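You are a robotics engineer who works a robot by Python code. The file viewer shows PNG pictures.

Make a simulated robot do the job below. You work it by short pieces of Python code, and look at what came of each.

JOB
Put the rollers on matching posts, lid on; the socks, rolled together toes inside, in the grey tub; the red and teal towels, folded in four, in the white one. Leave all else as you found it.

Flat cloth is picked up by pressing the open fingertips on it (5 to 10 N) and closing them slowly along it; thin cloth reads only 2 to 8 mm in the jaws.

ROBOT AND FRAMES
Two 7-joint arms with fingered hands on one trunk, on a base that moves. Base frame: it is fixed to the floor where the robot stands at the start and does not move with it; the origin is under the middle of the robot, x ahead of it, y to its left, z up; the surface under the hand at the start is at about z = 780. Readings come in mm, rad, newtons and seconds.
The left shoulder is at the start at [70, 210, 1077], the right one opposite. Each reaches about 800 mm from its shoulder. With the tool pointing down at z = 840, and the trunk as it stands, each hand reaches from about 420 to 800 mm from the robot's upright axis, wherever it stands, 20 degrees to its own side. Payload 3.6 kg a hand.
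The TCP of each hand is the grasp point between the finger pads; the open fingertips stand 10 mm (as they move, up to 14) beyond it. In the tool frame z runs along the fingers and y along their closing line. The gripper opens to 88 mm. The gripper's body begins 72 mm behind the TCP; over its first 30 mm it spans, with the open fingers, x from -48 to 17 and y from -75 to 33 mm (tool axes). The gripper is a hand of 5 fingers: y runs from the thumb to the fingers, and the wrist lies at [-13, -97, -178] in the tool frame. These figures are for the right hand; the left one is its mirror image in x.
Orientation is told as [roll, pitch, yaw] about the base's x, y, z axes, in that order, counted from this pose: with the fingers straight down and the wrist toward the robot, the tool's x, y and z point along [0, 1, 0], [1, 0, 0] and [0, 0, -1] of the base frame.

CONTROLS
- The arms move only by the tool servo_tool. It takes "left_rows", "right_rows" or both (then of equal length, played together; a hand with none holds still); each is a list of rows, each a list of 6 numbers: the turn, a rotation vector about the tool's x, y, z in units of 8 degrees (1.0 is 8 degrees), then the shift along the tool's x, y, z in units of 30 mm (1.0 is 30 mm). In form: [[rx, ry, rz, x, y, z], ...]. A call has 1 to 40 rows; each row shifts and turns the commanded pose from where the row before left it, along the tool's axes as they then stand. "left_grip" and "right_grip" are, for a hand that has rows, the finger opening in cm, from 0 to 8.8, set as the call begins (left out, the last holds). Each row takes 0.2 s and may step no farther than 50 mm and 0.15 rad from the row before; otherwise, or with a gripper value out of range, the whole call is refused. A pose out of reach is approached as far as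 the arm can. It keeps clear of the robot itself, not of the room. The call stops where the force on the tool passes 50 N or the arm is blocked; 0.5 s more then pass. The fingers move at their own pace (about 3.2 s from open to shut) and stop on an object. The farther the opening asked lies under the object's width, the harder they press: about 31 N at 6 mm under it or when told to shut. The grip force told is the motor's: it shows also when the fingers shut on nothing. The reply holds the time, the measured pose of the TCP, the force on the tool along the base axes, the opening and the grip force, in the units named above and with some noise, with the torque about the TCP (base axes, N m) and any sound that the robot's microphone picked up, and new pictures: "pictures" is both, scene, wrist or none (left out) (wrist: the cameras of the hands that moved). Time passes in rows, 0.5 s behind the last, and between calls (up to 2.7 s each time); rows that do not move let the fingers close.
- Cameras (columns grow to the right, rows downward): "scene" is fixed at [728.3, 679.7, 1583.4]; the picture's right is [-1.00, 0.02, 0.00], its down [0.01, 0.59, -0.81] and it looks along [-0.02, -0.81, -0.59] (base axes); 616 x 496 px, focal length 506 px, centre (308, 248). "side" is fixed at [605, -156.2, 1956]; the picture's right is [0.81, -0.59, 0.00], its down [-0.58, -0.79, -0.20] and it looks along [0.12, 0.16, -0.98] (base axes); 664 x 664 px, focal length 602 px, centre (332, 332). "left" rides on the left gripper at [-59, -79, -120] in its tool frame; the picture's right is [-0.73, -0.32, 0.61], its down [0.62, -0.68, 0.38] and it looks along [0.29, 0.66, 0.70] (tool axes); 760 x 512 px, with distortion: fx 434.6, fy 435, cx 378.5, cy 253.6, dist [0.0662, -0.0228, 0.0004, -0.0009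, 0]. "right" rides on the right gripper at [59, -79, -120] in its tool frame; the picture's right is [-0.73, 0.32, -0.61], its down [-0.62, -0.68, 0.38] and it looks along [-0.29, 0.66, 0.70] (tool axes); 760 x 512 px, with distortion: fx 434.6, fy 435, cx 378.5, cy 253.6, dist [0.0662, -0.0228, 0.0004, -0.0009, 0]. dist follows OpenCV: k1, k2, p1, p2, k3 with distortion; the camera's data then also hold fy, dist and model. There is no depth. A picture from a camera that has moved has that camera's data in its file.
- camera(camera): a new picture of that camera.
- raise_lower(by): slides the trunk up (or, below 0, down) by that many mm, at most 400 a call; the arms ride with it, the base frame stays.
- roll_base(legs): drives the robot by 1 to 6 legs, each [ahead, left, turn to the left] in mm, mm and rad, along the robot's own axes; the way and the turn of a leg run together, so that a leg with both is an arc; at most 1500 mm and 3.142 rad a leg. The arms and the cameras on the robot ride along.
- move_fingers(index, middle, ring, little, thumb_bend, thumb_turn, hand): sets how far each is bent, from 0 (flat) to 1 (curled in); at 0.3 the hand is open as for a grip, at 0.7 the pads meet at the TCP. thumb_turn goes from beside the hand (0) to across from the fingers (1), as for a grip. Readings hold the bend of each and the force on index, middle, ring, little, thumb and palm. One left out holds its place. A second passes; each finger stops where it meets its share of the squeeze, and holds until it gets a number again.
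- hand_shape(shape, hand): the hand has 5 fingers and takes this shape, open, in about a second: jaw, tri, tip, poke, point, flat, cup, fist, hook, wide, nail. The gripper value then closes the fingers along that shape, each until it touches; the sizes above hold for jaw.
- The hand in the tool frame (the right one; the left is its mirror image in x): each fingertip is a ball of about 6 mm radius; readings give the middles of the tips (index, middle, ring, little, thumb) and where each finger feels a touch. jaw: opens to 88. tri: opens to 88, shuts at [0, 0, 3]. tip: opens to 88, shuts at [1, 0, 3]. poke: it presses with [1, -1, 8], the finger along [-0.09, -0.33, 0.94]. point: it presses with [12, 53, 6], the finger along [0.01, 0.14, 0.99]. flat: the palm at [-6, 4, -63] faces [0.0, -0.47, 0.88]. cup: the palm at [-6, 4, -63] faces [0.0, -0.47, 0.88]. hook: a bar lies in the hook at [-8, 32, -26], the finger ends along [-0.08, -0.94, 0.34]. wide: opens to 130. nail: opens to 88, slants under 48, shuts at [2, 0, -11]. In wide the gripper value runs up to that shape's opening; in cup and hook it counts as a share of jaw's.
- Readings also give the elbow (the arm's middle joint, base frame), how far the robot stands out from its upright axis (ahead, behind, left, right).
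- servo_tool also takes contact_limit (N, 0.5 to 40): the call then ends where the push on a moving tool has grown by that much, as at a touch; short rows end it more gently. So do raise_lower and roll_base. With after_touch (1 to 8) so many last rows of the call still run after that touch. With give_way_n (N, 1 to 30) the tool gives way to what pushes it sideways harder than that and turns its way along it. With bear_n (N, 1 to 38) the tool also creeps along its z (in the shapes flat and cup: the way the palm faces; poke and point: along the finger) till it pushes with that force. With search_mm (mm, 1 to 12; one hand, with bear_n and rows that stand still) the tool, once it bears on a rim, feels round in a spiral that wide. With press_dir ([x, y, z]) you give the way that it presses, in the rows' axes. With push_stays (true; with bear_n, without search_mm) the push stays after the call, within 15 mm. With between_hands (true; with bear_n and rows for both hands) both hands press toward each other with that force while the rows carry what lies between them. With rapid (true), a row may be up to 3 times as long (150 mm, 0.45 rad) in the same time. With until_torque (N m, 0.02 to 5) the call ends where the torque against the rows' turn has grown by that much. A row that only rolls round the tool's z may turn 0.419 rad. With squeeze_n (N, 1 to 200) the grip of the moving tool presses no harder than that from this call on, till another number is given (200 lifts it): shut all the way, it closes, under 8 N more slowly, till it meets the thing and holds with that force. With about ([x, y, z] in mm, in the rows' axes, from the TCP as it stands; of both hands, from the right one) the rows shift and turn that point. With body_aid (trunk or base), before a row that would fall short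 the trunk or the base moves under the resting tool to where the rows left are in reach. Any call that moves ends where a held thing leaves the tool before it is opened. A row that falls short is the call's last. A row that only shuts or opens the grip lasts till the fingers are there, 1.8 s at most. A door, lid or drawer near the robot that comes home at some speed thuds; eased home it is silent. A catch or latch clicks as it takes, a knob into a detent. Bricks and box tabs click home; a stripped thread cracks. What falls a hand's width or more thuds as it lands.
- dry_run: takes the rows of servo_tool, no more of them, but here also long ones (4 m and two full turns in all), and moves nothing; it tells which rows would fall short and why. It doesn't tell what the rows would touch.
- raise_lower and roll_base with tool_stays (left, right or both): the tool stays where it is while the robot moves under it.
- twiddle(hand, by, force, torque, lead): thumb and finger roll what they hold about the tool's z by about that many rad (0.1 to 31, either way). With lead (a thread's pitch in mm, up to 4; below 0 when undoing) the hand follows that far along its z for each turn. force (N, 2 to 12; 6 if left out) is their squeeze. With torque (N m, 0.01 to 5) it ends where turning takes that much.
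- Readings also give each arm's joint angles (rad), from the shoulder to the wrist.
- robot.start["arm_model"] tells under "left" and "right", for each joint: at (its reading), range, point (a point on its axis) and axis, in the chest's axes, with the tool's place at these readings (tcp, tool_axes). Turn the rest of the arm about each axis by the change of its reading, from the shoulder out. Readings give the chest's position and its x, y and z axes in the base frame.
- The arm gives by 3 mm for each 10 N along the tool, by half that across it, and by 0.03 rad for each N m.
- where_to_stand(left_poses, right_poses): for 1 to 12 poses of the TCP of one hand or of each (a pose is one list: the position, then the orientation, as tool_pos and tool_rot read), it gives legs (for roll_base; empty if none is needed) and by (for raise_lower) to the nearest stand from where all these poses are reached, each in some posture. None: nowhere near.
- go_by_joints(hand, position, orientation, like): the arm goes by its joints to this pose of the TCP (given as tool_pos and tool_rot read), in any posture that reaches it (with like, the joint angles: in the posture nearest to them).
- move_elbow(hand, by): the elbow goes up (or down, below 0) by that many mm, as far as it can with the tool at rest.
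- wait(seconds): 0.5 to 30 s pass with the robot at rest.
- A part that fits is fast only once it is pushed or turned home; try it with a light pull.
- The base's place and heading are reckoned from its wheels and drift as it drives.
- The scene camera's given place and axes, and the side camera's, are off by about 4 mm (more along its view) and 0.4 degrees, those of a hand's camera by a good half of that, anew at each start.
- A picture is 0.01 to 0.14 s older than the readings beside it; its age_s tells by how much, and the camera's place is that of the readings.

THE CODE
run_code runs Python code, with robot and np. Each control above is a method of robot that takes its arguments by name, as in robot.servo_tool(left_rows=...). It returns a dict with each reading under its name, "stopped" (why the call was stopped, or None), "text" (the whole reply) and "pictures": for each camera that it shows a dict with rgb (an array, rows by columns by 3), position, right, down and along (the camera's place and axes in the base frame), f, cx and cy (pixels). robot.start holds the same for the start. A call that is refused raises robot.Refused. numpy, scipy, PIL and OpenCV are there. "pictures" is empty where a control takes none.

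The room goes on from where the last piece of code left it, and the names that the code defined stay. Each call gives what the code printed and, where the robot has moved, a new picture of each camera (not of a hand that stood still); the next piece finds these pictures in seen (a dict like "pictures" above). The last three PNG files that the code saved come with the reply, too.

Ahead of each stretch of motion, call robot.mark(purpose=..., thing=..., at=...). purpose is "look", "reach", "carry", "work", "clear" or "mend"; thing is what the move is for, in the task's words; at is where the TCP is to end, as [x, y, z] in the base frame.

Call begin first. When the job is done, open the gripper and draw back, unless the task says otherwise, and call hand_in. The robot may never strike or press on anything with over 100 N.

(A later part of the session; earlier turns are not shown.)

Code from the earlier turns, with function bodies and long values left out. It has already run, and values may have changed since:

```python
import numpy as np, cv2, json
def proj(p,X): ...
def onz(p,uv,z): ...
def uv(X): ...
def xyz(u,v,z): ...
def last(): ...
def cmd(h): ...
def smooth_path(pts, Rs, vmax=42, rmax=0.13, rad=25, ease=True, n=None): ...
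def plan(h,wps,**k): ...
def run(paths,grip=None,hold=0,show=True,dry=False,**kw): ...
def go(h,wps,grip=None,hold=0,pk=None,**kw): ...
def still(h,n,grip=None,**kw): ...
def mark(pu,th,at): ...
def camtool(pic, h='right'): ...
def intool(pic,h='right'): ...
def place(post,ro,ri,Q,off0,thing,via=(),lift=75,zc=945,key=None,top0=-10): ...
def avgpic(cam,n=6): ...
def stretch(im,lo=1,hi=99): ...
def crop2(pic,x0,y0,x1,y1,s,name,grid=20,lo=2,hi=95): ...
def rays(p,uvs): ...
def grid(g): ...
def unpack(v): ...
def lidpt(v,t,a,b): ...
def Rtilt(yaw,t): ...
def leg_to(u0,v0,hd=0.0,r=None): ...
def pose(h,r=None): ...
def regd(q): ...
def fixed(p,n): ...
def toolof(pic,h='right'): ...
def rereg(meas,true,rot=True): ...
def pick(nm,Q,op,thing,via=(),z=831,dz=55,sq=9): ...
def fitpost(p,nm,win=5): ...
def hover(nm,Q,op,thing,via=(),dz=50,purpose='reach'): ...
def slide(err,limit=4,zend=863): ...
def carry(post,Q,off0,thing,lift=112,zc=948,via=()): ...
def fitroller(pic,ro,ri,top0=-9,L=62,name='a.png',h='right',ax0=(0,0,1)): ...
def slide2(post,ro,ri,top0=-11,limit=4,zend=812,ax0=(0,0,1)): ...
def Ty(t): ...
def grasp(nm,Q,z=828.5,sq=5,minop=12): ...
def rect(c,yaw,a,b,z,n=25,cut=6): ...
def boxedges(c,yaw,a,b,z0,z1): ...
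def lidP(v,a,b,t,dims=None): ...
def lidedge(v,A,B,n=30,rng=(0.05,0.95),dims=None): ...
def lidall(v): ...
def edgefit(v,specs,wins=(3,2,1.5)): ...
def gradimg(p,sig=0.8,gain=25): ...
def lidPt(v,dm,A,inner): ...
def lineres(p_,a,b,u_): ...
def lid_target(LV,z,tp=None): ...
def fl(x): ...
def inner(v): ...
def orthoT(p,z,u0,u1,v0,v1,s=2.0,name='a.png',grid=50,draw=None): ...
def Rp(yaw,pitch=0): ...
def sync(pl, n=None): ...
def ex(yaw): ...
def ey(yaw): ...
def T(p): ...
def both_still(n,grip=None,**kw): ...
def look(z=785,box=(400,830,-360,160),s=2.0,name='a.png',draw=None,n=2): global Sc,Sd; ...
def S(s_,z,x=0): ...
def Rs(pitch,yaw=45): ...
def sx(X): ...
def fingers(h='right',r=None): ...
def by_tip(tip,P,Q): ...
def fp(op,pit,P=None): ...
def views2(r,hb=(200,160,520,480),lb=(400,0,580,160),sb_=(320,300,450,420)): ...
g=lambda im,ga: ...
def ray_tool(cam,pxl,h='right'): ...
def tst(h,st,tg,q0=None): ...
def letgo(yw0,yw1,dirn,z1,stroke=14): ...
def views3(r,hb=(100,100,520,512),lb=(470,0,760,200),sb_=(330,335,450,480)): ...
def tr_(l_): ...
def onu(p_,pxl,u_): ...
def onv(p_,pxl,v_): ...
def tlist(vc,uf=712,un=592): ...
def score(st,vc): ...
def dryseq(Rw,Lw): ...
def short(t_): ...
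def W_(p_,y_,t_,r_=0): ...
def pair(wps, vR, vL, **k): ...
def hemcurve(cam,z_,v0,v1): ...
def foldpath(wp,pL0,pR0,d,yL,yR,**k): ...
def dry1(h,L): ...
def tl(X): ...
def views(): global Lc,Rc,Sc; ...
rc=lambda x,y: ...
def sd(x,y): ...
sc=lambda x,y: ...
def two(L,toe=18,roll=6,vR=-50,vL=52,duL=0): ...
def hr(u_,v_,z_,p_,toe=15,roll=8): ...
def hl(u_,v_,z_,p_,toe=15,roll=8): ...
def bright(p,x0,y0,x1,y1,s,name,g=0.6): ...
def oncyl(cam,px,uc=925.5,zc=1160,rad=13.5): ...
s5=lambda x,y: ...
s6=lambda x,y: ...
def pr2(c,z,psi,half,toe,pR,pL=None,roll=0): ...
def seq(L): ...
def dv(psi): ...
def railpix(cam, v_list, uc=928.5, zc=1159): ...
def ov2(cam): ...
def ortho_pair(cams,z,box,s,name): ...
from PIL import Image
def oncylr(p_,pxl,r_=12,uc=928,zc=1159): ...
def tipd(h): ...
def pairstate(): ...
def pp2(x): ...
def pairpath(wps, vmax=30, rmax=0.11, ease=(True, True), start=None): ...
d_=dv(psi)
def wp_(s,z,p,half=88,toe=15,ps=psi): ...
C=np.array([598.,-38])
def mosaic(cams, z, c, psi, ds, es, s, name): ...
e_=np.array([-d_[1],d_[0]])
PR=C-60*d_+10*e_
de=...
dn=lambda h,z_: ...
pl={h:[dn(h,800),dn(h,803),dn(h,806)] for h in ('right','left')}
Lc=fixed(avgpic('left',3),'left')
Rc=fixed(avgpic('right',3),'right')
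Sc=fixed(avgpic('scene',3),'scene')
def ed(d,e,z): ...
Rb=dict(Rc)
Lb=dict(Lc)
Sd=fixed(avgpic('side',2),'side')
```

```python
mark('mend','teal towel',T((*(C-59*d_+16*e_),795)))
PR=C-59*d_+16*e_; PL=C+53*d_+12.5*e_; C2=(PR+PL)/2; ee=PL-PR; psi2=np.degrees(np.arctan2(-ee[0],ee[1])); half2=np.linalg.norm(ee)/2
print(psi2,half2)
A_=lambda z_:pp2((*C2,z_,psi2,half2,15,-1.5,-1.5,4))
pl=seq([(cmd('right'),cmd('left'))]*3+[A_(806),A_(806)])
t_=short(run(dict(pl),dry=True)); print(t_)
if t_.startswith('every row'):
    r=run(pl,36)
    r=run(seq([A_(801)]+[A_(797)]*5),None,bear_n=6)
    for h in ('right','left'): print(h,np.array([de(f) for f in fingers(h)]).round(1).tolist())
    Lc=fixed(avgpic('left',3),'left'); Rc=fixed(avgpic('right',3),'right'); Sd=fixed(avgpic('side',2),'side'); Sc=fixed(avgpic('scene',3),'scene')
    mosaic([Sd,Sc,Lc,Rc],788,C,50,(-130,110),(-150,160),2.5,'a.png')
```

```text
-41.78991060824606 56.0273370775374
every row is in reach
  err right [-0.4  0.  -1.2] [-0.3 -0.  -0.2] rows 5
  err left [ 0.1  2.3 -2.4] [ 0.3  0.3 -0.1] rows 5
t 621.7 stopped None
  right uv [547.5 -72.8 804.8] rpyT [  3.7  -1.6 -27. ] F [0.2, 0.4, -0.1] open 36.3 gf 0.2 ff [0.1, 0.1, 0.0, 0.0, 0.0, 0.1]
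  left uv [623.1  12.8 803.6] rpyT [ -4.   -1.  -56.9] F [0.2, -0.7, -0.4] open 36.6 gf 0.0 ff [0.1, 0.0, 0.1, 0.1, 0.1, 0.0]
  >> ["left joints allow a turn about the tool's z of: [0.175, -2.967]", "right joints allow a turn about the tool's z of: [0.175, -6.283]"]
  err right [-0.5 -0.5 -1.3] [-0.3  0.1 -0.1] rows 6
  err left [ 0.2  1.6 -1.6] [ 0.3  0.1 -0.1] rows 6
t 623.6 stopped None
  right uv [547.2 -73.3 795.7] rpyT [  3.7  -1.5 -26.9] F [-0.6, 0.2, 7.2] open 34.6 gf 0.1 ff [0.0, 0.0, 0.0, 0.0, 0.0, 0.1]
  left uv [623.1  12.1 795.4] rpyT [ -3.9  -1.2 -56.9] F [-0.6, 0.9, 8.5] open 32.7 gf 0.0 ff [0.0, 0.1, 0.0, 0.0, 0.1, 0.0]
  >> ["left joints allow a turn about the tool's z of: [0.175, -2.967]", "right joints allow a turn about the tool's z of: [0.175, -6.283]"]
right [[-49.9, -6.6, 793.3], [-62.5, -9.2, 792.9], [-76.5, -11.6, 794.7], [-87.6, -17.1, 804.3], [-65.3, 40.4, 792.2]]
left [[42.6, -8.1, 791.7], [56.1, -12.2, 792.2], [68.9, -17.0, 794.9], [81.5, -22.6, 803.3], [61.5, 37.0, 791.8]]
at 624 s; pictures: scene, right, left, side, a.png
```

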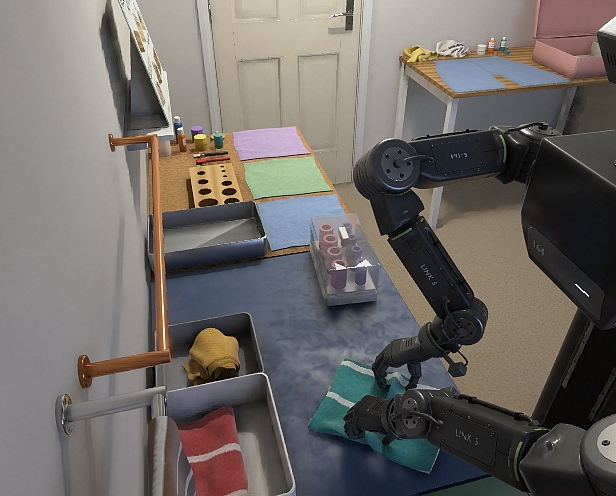

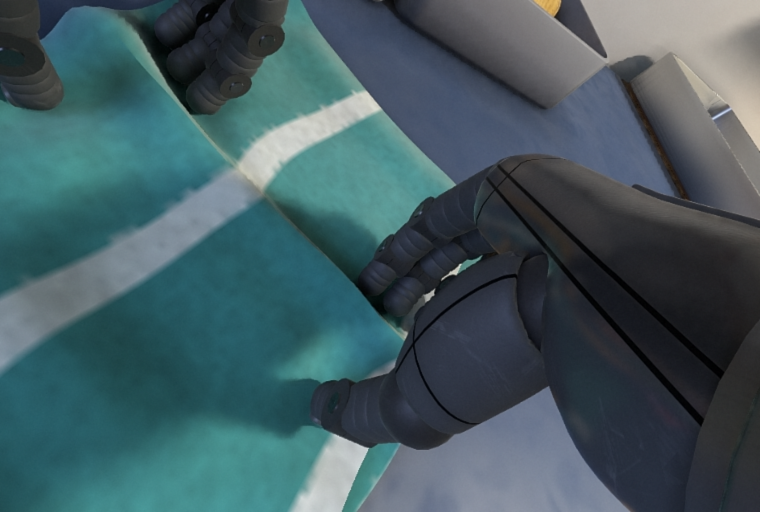

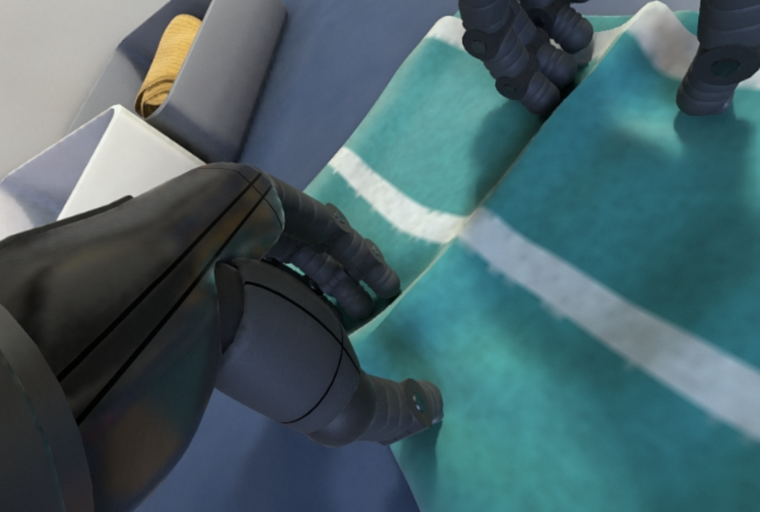

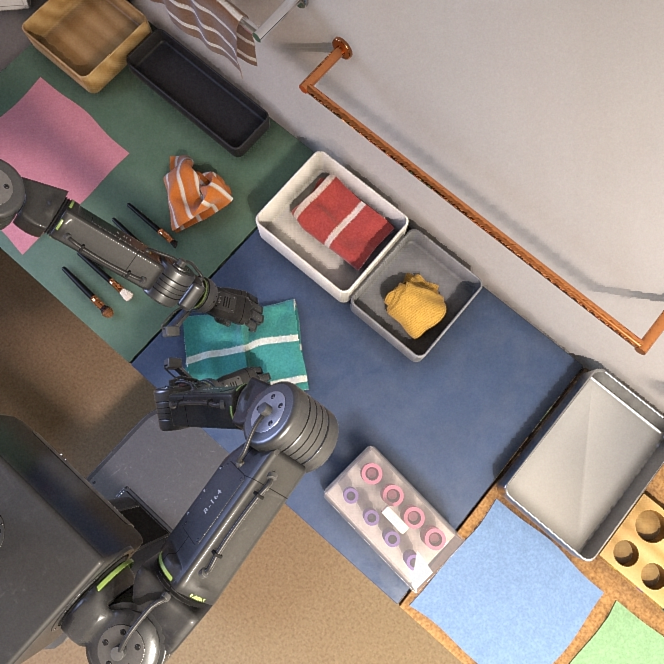

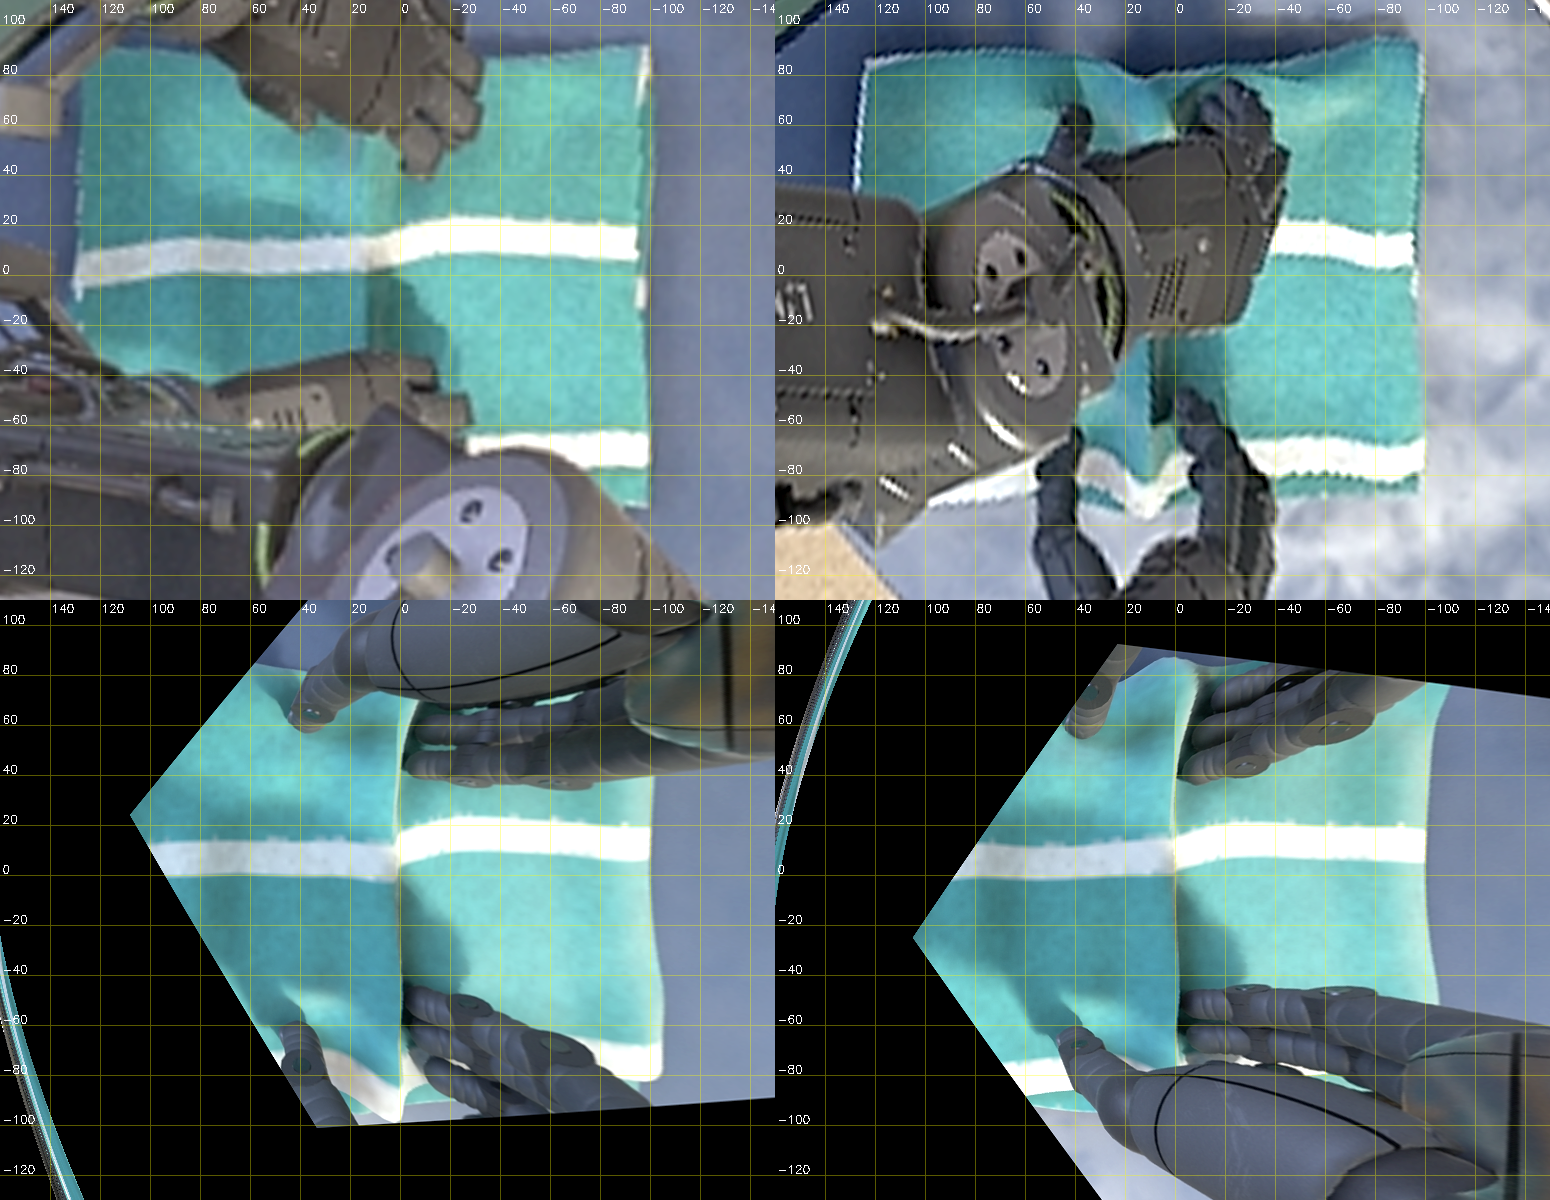

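```python
mark('work','teal towel',T((*PR,795)))
r=both_still(9,grip=0,squeeze_n=7.5,bear_n=5)
print({h:tipd(h) for h in ('right','left')})
for h in ('right','left'): print(h,np.array([de(f) for f in fingers(h)]).round(1).tolist())
Lc=fixed(avgpic('left',3),'left'); Rc=fixed(avgpic('right',3),'right'); Sd=fixed(avgpic('side',2),'side'); Sc=fixed(avgpic('scene',3),'scene')
mosaic([Sd,Sc,Lc,Rc],788,C,50,(-130,110),(-150,160),2.5,'a.png')
bright(Rc,270,270,470,500,4,'b.png',0.55); bright(Lc,540,0,760,170,4,'c.png',0.55)
```

```text
err left [ 0.2 -0.9  1.4] [-0.1  0.1 -0.1] rows 9
  err right [0.1 0.3 0.7] [ 0.  -0.2 -0.1] rows 9
t 627.0 stopped None
  left uv [623.   11.2 796.8] rpyT [ -4.   -1.2 -57. ] F [-0.7, -2.3, 5.3] open 0.0 gf 7.3 ff [0.0, 0.1, 0.0, 0.1, 0.0, 0.0]
  right uv [547.4 -73.  796.4] rpyT [  3.8  -1.7 -27. ] F [1.1, 1.0, 4.8] open 1.3 gf 7.9 ff [0.1, 0.0, 0.0, 0.0, 0.0, 0.0]
  >> ["left joints allow a turn about the tool's z of: [0.175, -2.967]", "right joints allow a turn about the tool's z of: [0.175, -6.283]"]
{'right': [17.9, 18.1, 12.2], 'left': [19.9, 20.5, 17.8]}
right [[-52.3, 11.8, 792.5], [-66.3, 8.4, 792.8], [-82.3, 10.8, 793.6], [-94.7, 7.0, 804.2], [-60.8, 28.2, 792.8]]
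left [[46.8, 9.9, 793.2], [61.2, 4.9, 793.4], [76.1, 3.2, 793.8], [87.8, 0.9, 803.9], [57.3, 27.5, 792.8]]
at 627 s; pictures: scene, right, left, side, a.png, b.png, c.png
```

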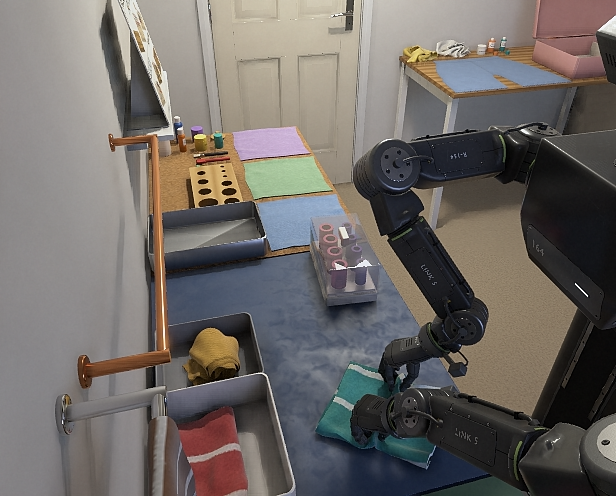

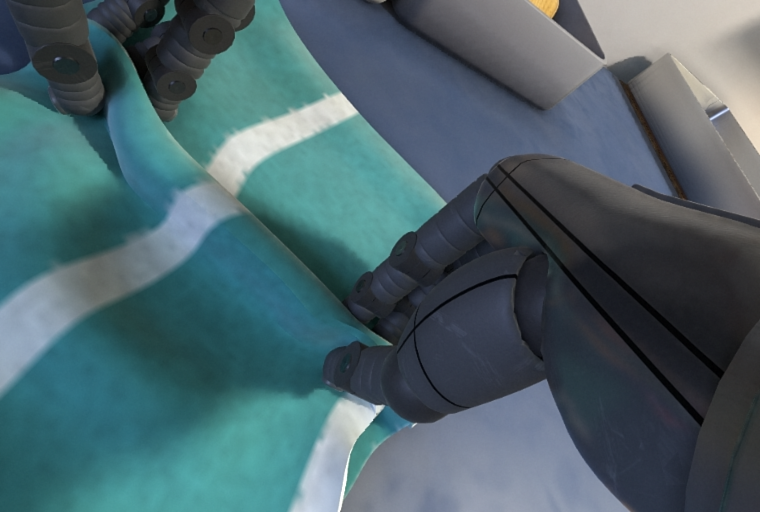

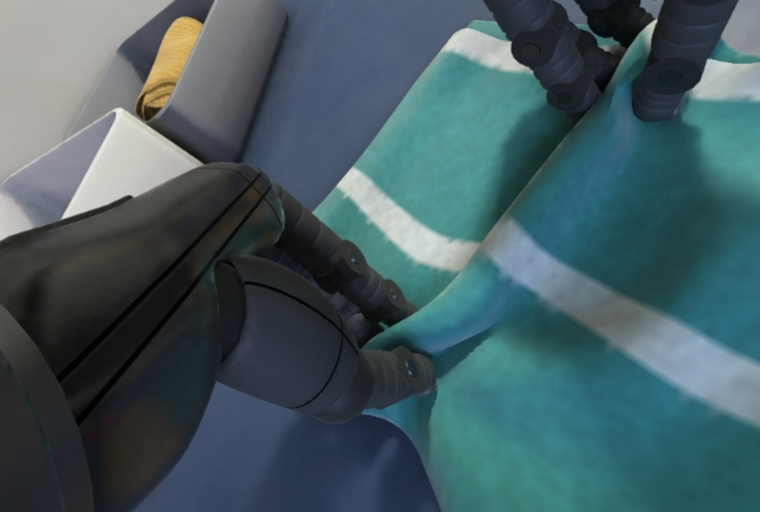

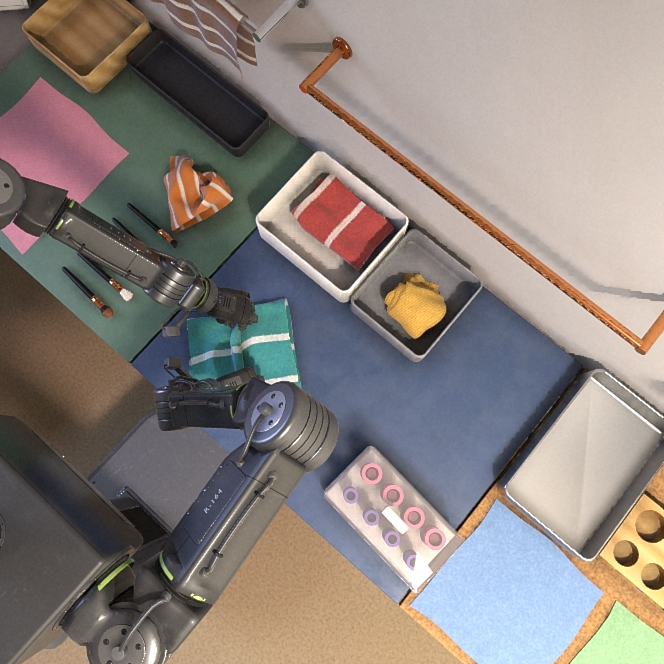

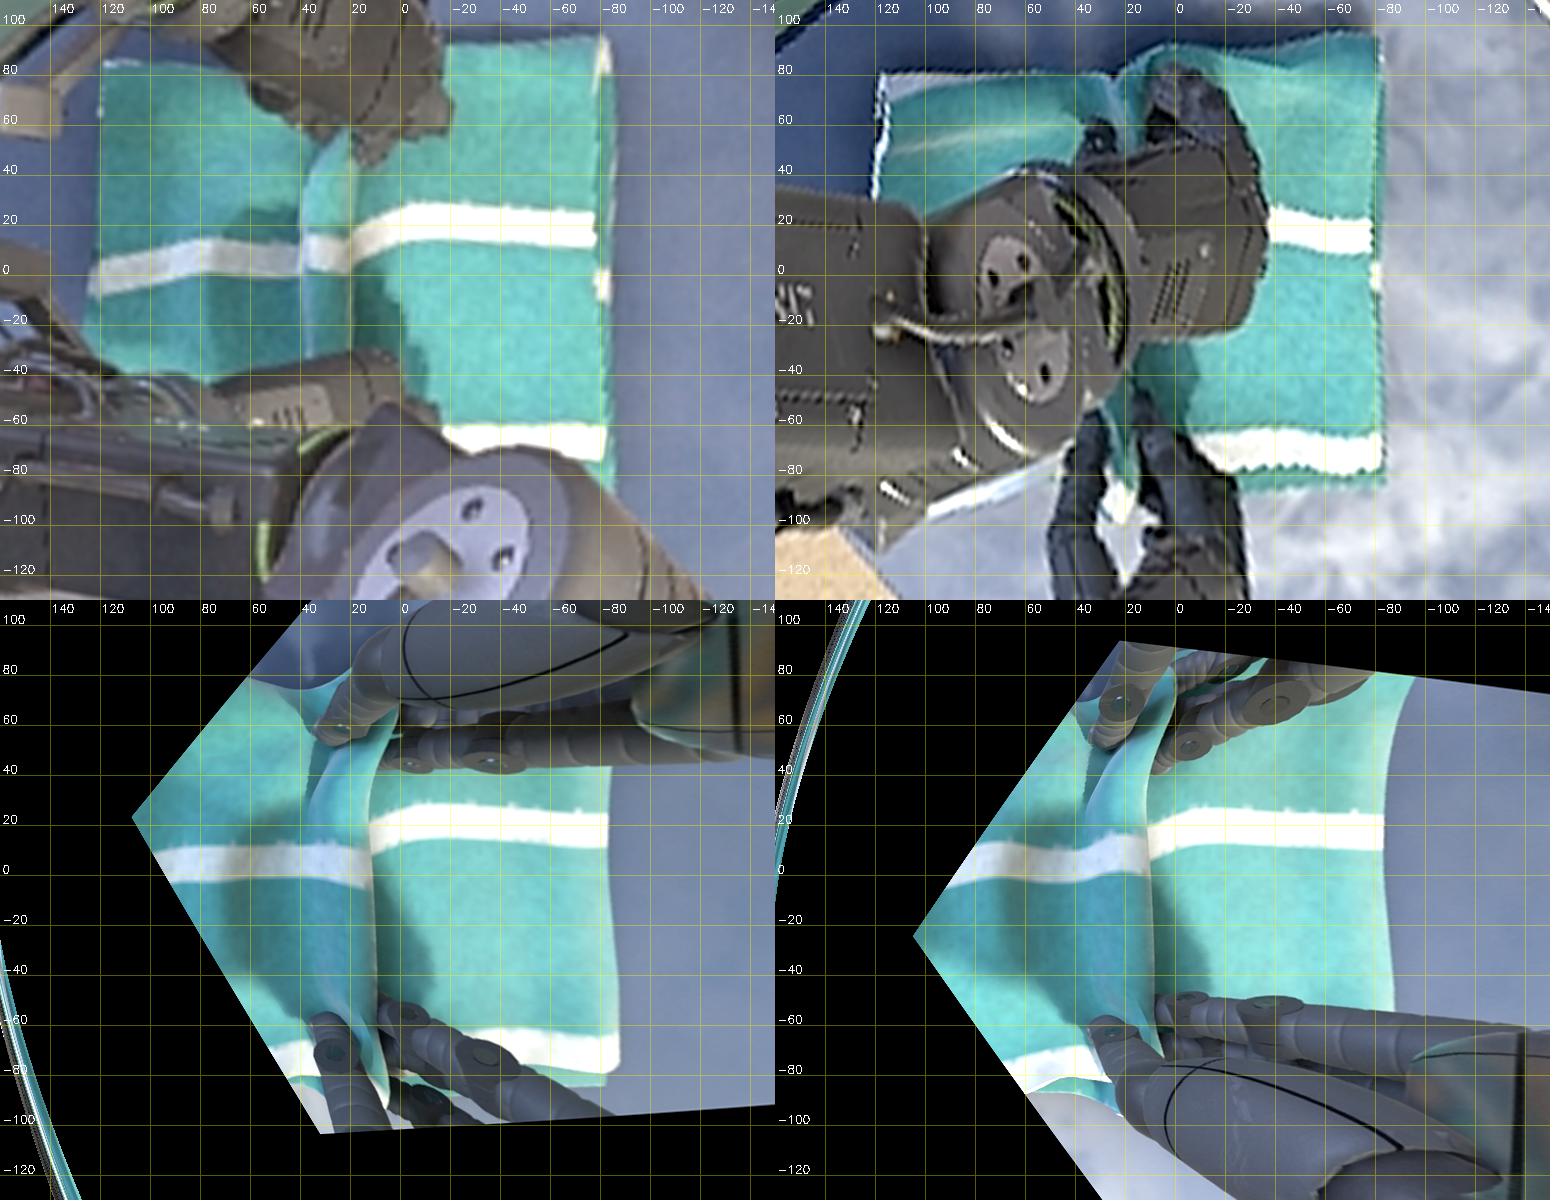

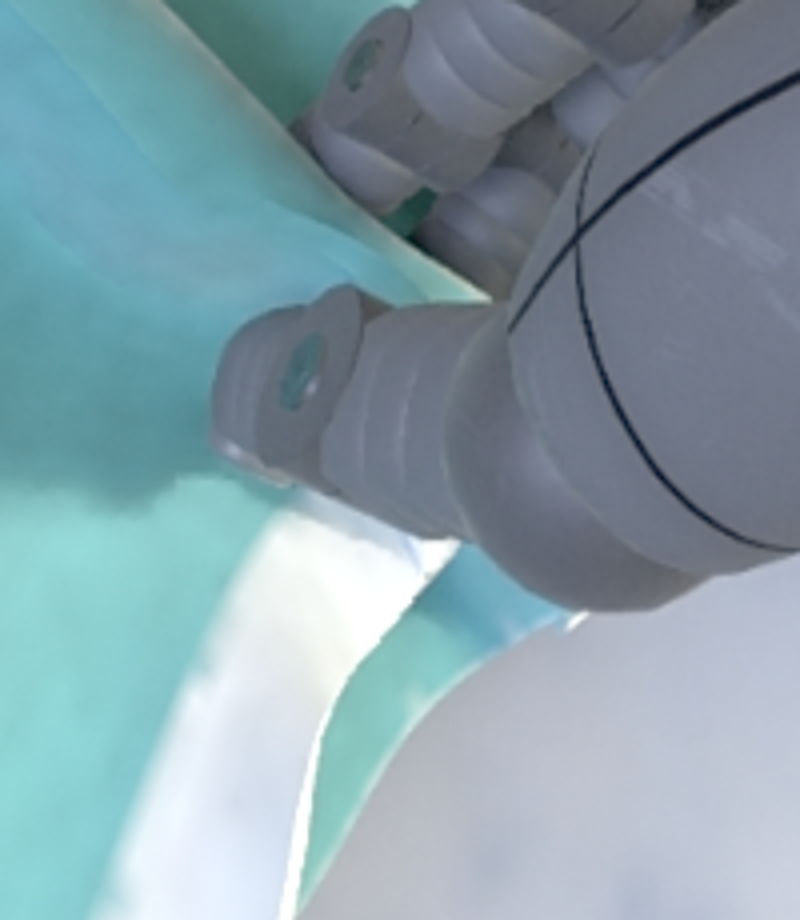

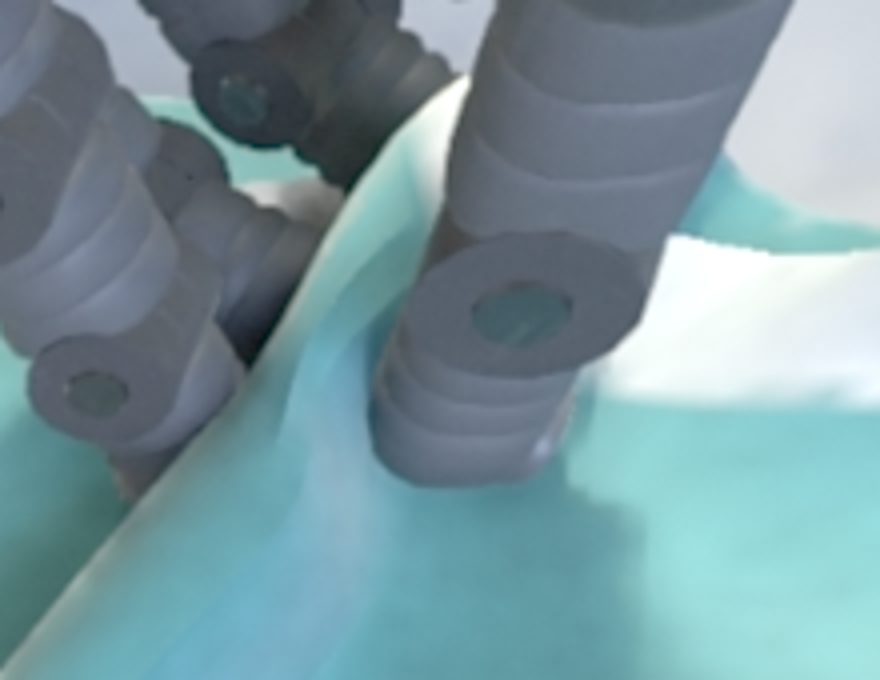

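```python
mark('carry','teal towel',T((*PR,835)))
pl={h:[dn(h,801),dn(h,809),dn(h,818),dn(h,828),dn(h,836)] for h in ('right','left')}
r=run(pl,None)
print({h:tipd(h) for h in ('right','left')})
Lc=fixed(avgpic('left',3),'left'); Rc=fixed(avgpic('right',3),'right'); Sd=fixed(avgpic('side',2),'side'); Sc=fixed(avgpic('scene',3),'scene')
bright(Rc,230,270,470,512,4,'a.png',0.55); crop2(Sc,300,330,470,490,6,'b.png',grid=20,lo=1,hi=99)
```

```text
err right [ 0.6  0.3 -2.3] [-0.   0.1 -0. ] rows 5
  err left [-0.4  1.4 -2.1] [ 0.  -0.   0.1] rows 5
t 628.6 stopped None
  right uv [548.1 -72.8 833.7] rpyT [  3.7  -1.6 -27. ] F [0.7, 2.0, -0.6] open 1.3 gf 7.6 ff [0.0, 0.0, 0.0, 0.0, 0.0, 0.1]
  left uv [623.   12.6 833.9] rpyT [ -4.   -1.2 -56.9] F [-1.5, -1.9, -0.5] open 0.0 gf 7.8 ff [0.2, 0.0, 0.1, 0.0, 0.1, 0.1]
  >> ["left joints allow a turn about the tool's z of: [0.0, -2.967]", "right joints allow a turn about the tool's z of: [0.349, -6.283]"]
{'right': [17.6, 18.2, 12.3], 'left': [19.8, 18.8, 12.8]}
at 629 s; pictures: scene, right, left, side, a.png, b.png
```

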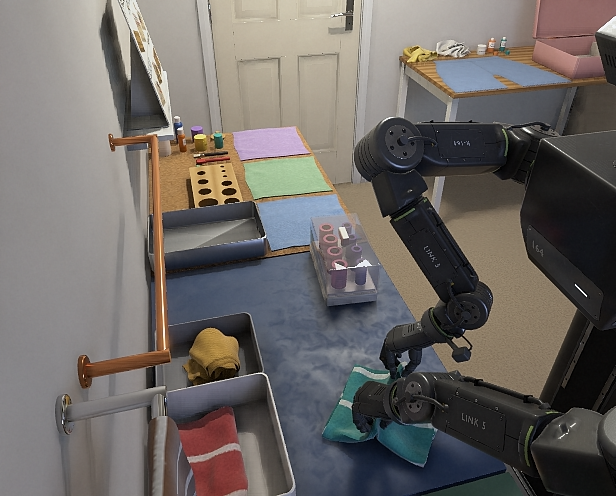

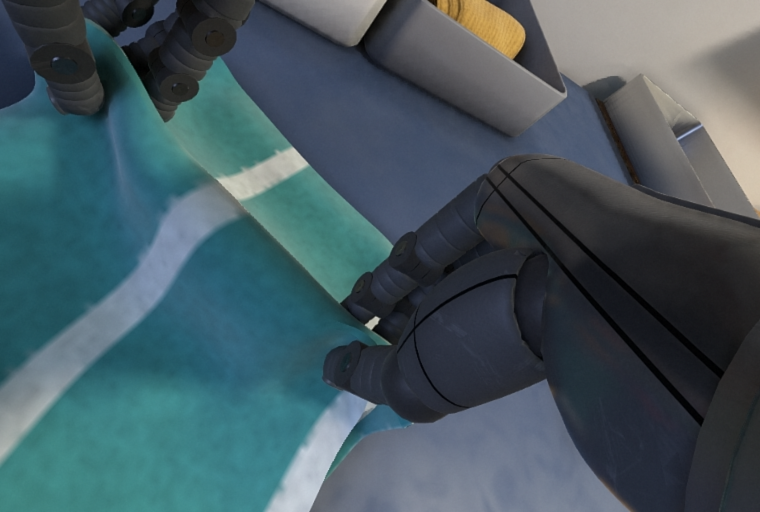

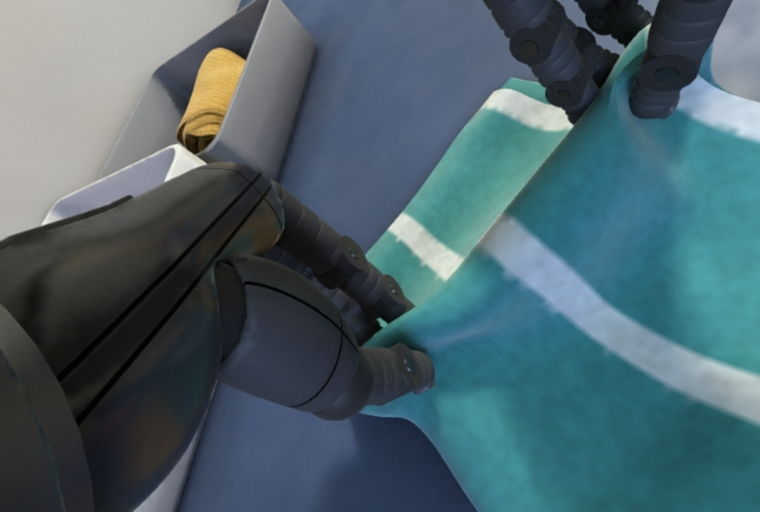

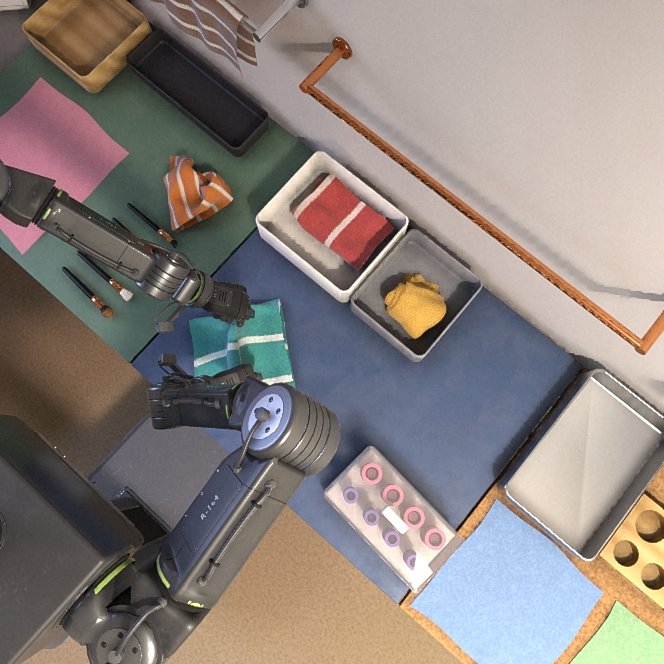

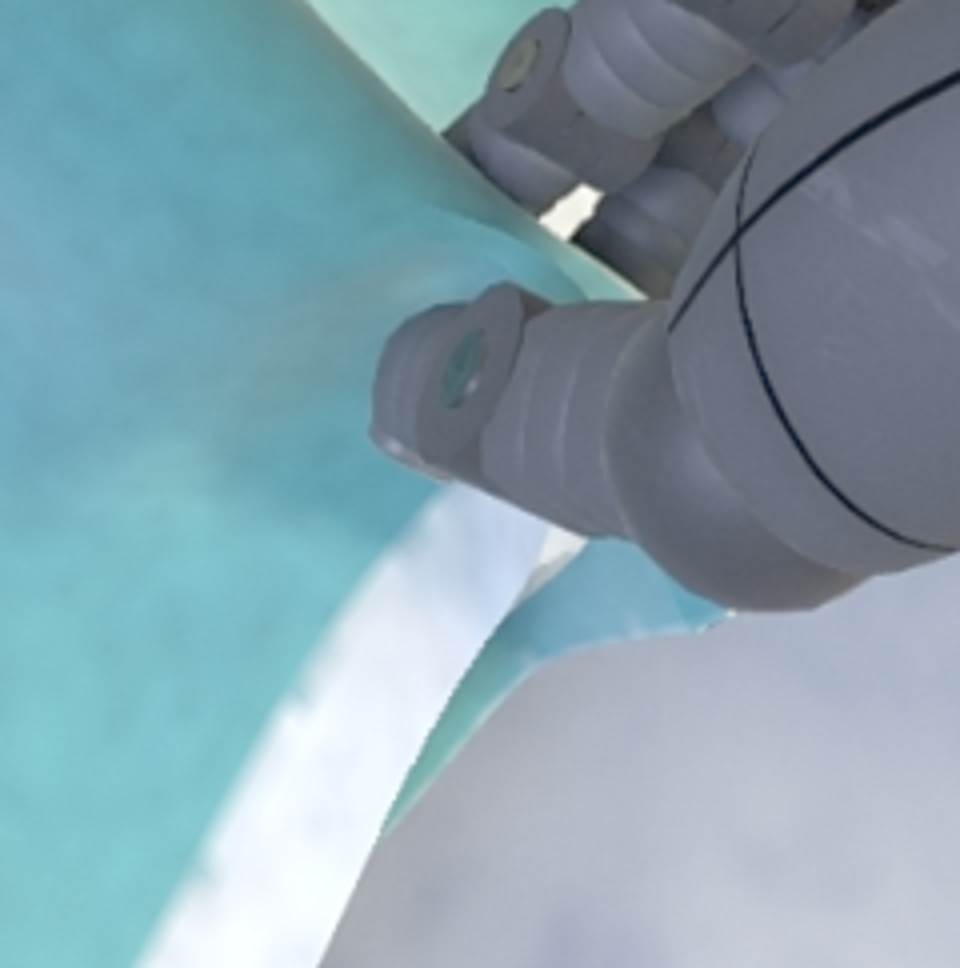

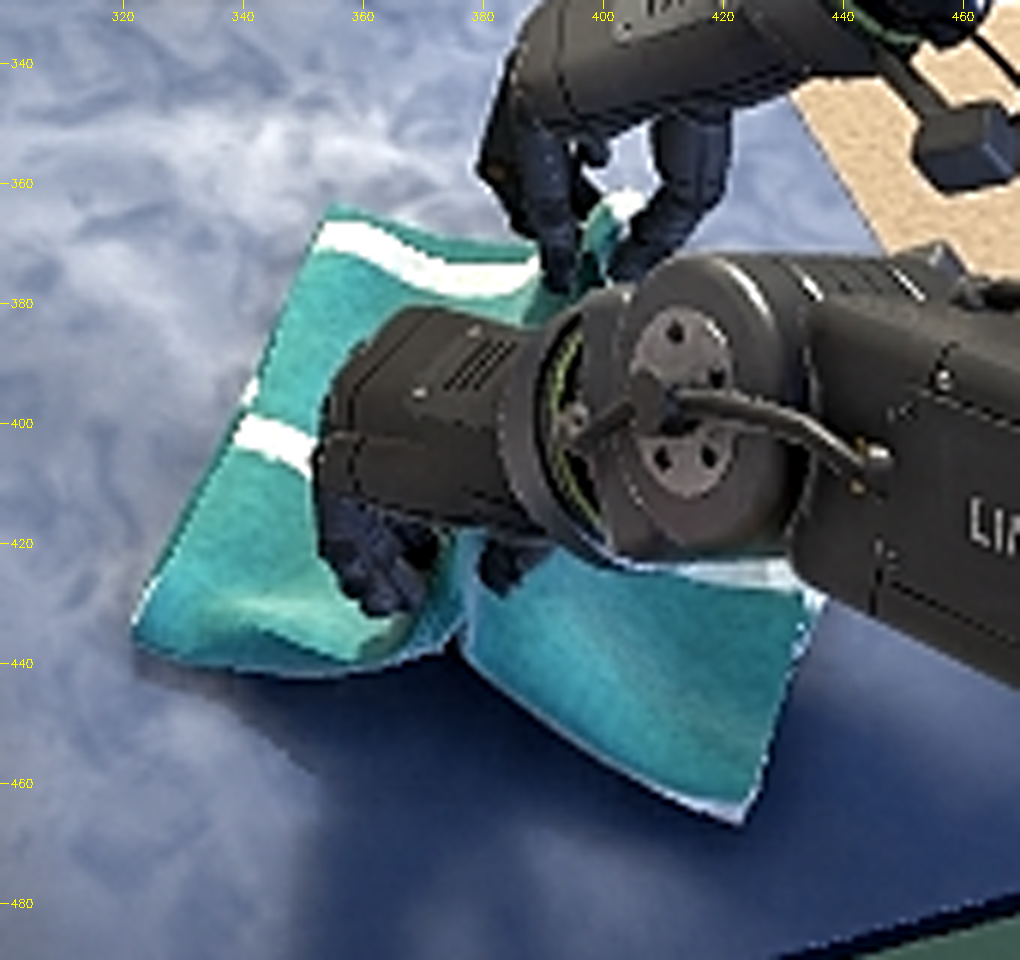

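```python
print(pairstate().round(1))
h2=55.8
carry_=[(*C2,905,psi2+2,h2,15,-1.5,-1.5,4),(650,-18,975,-24,h2,15,-4,-4,4),(790,3,1005,0,h2,15,-16,-16,4)]
pl,Xs=pairpath(carry_,vmax=26,rmax=0.09)
print(len(Xs),short(run(dict(pl),dry=True)))
for u_,p_ in [(953,-38),(960,-38),(965,-42),(953,-30),(945,-25)]:
    p2_,X2=pairpath([(900,3,990,0,h2,15,-30,-30,4),(u_,3,925,0,h2,15,p_,p_,4),(915,3,872,0,h2,15,-24,-24,4),(865,3,830,0,h2,15,-5,-5,4)],vmax=45,rmax=0.14,start=Xs[-1])
    print(u_,p_,short(run({h:pl[h][::2]+p2_[h] for h in pl},dry=True)))
```

```text
[585.2 -30.9 836.  -41.9  56.6  15.   -1.7  -1.2   3.9]
15 every row is in reach
953 -38 every row is in reach
960 -38 every row is in reach
965 -42 every row is in reach
953 -30 every row is in reach
945 -25 every row is in reach
at 629 s; pictures: scene, side
```

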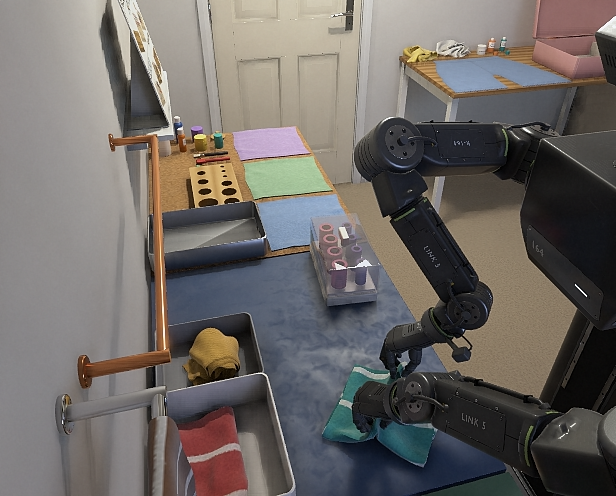

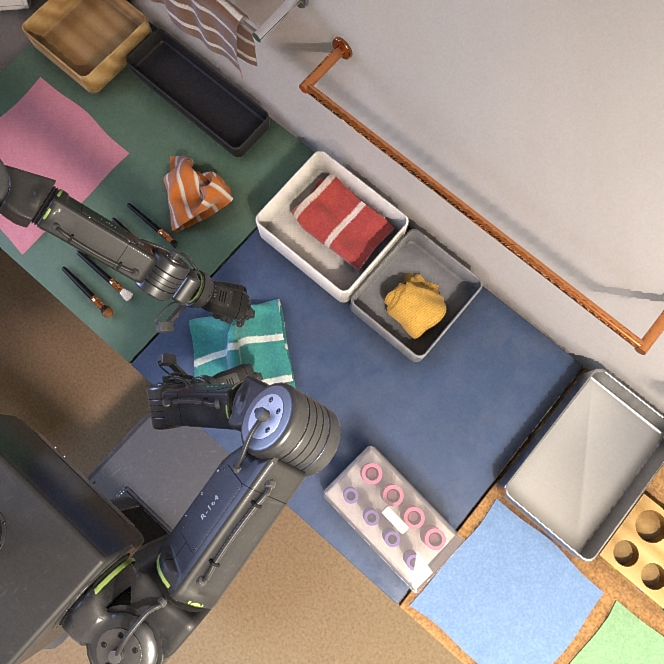

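```python
carry_=[(*C2,905,psi2+2,h2,15,-1.5,-1.5,4),(650,-18,972,-24,h2,15,-4,-4,4),(815,3,995,0,h2,15,-18,-18,4)]
pl,Xs=pairpath(carry_,vmax=24,rmax=0.09)
t_=short(run(dict(pl),dry=True)); print(t_)
if t_.startswith('every row'):
    mark('carry','teal towel',pl['right'][-1][0])
    r=run(pl,None)
    print({h:tipd(h) for h in ('right','left')})
    Lc=fixed(avgpic('left',3),'left'); Rc=fixed(avgpic('right',3),'right'); Sd=fixed(avgpic('side',2),'side'); Sc=fixed(avgpic('scene',4),'scene')
    crop2(Sc,160,290,320,496,5,'a.png',grid=20,lo=1,hi=99)
```

```text
every row is in reach
  err right [ 0.9  0.8 -2.8] [-0.2  0.5  0.1] rows 17
  err left [-0.9  1.3 -2.7] [-0.1  0.1 -0.1] rows 17
t 632.6 stopped None
  right uv [816.1 -52.2 992.2] rpyT [  4.  -17.5  15.1] F [-1.3, 0.3, 0.1] open 1.7 gf 7.6 ff [0.0, 0.0, 0.0, 0.0, 0.0, 0.0]
  left uv [814.5  60.3 992.3] rpyT [ -4.1 -17.9 -15.1] F [-0.9, -0.9, -0.2] open 0.0 gf 7.0 ff [0.0, 0.0, 0.1, 0.1, 0.1, 0.1]
  >> ["left joints allow a turn about the tool's z of: [0.349, -2.094]", "right joints allow a turn about the tool's z of: [1.745, -1.745]"]
{'right': [16.9, 16.2, 9.5], 'left': [20.3, 19.7, 14.4]}
at 633 s; pictures: scene, right, left, side, a.png
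```

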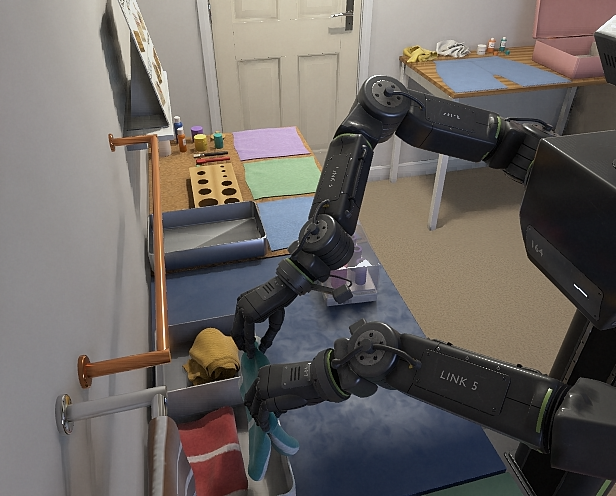

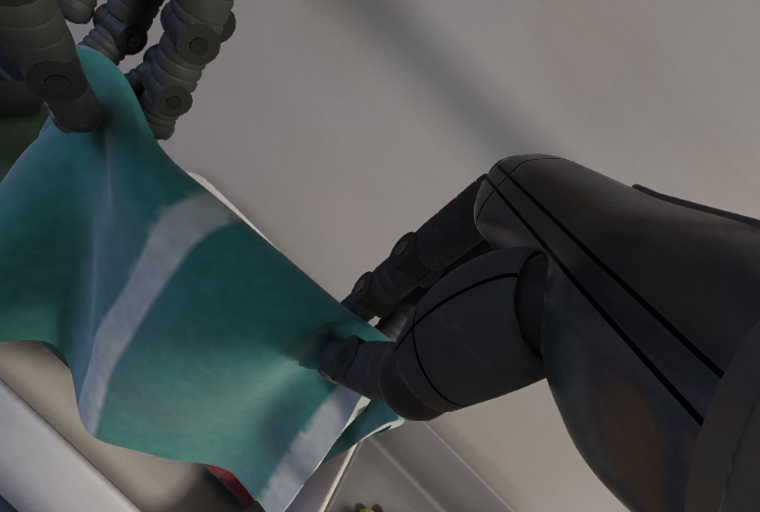

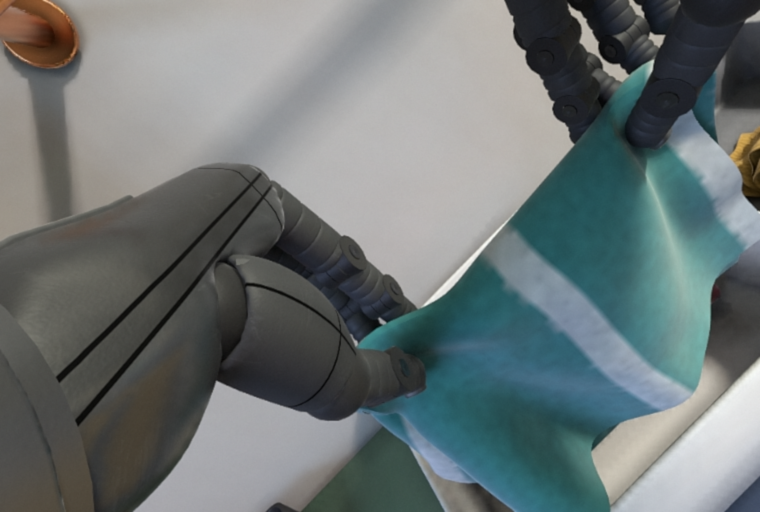

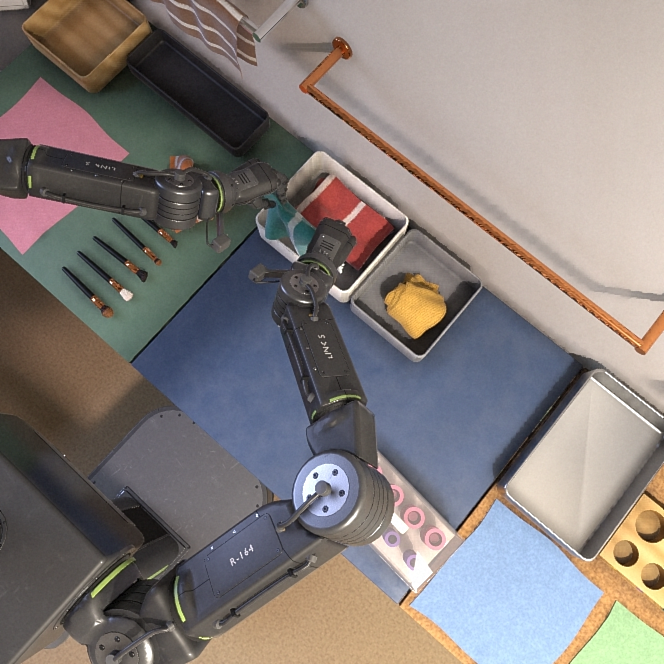

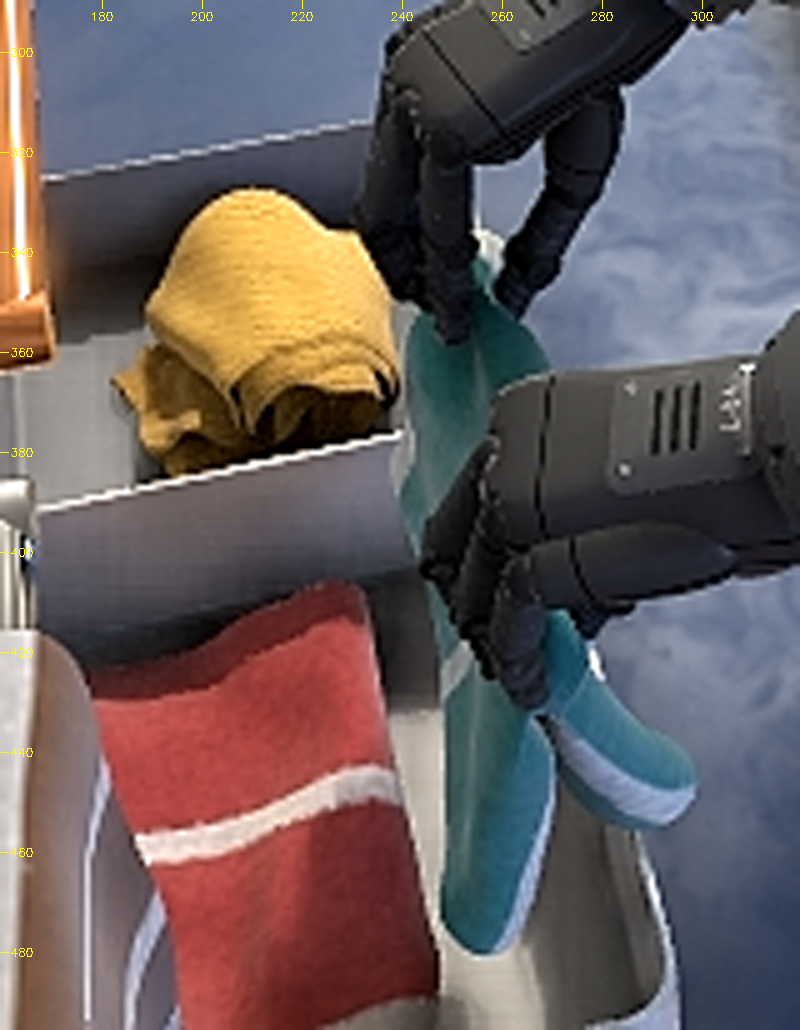

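```python
crop2(Sd,240,160,360,290,7,'a.png',grid=20,lo=1,hi=99)
bright(Lc,330,0,760,512,2,'b.png',0.7); bright(Rc,0,0,430,512,2,'c.png',0.6)
for h in ('right','left'): print(h,np.array([uv(f) for f in fingers(h)]).round(1).tolist())
print('stripe end',tr_([(Rc,(88,432)),(Lc,(692,398))]))
print('hem corner',tr_([(Rc,(262,508)),(Lc,(750,243))]))
```

```text
right [[821.4, -44.0, 989.6], [824.8, -60.1, 990.1], [821.7, -74.8, 989.5], [824.6, -87.8, 999.9], [805.9, -50.4, 986.3]]
left [[819.4, 52.8, 991.1], [823.3, 67.1, 989.0], [821.5, 82.6, 989.6], [822.9, 95.2, 999.4], [802.8, 65.6, 985.0]]
stripe end (array([787.2,  -4.9, 882.4]), [[-1.6, 1.5], [-1.7, -1.2]])
hem corner (array([815.7, -81.5, 881. ]), [[0.8, -1.1], [1.3, 0.6]])
at 633 s; pictures: a.png, b.png, c.png
```

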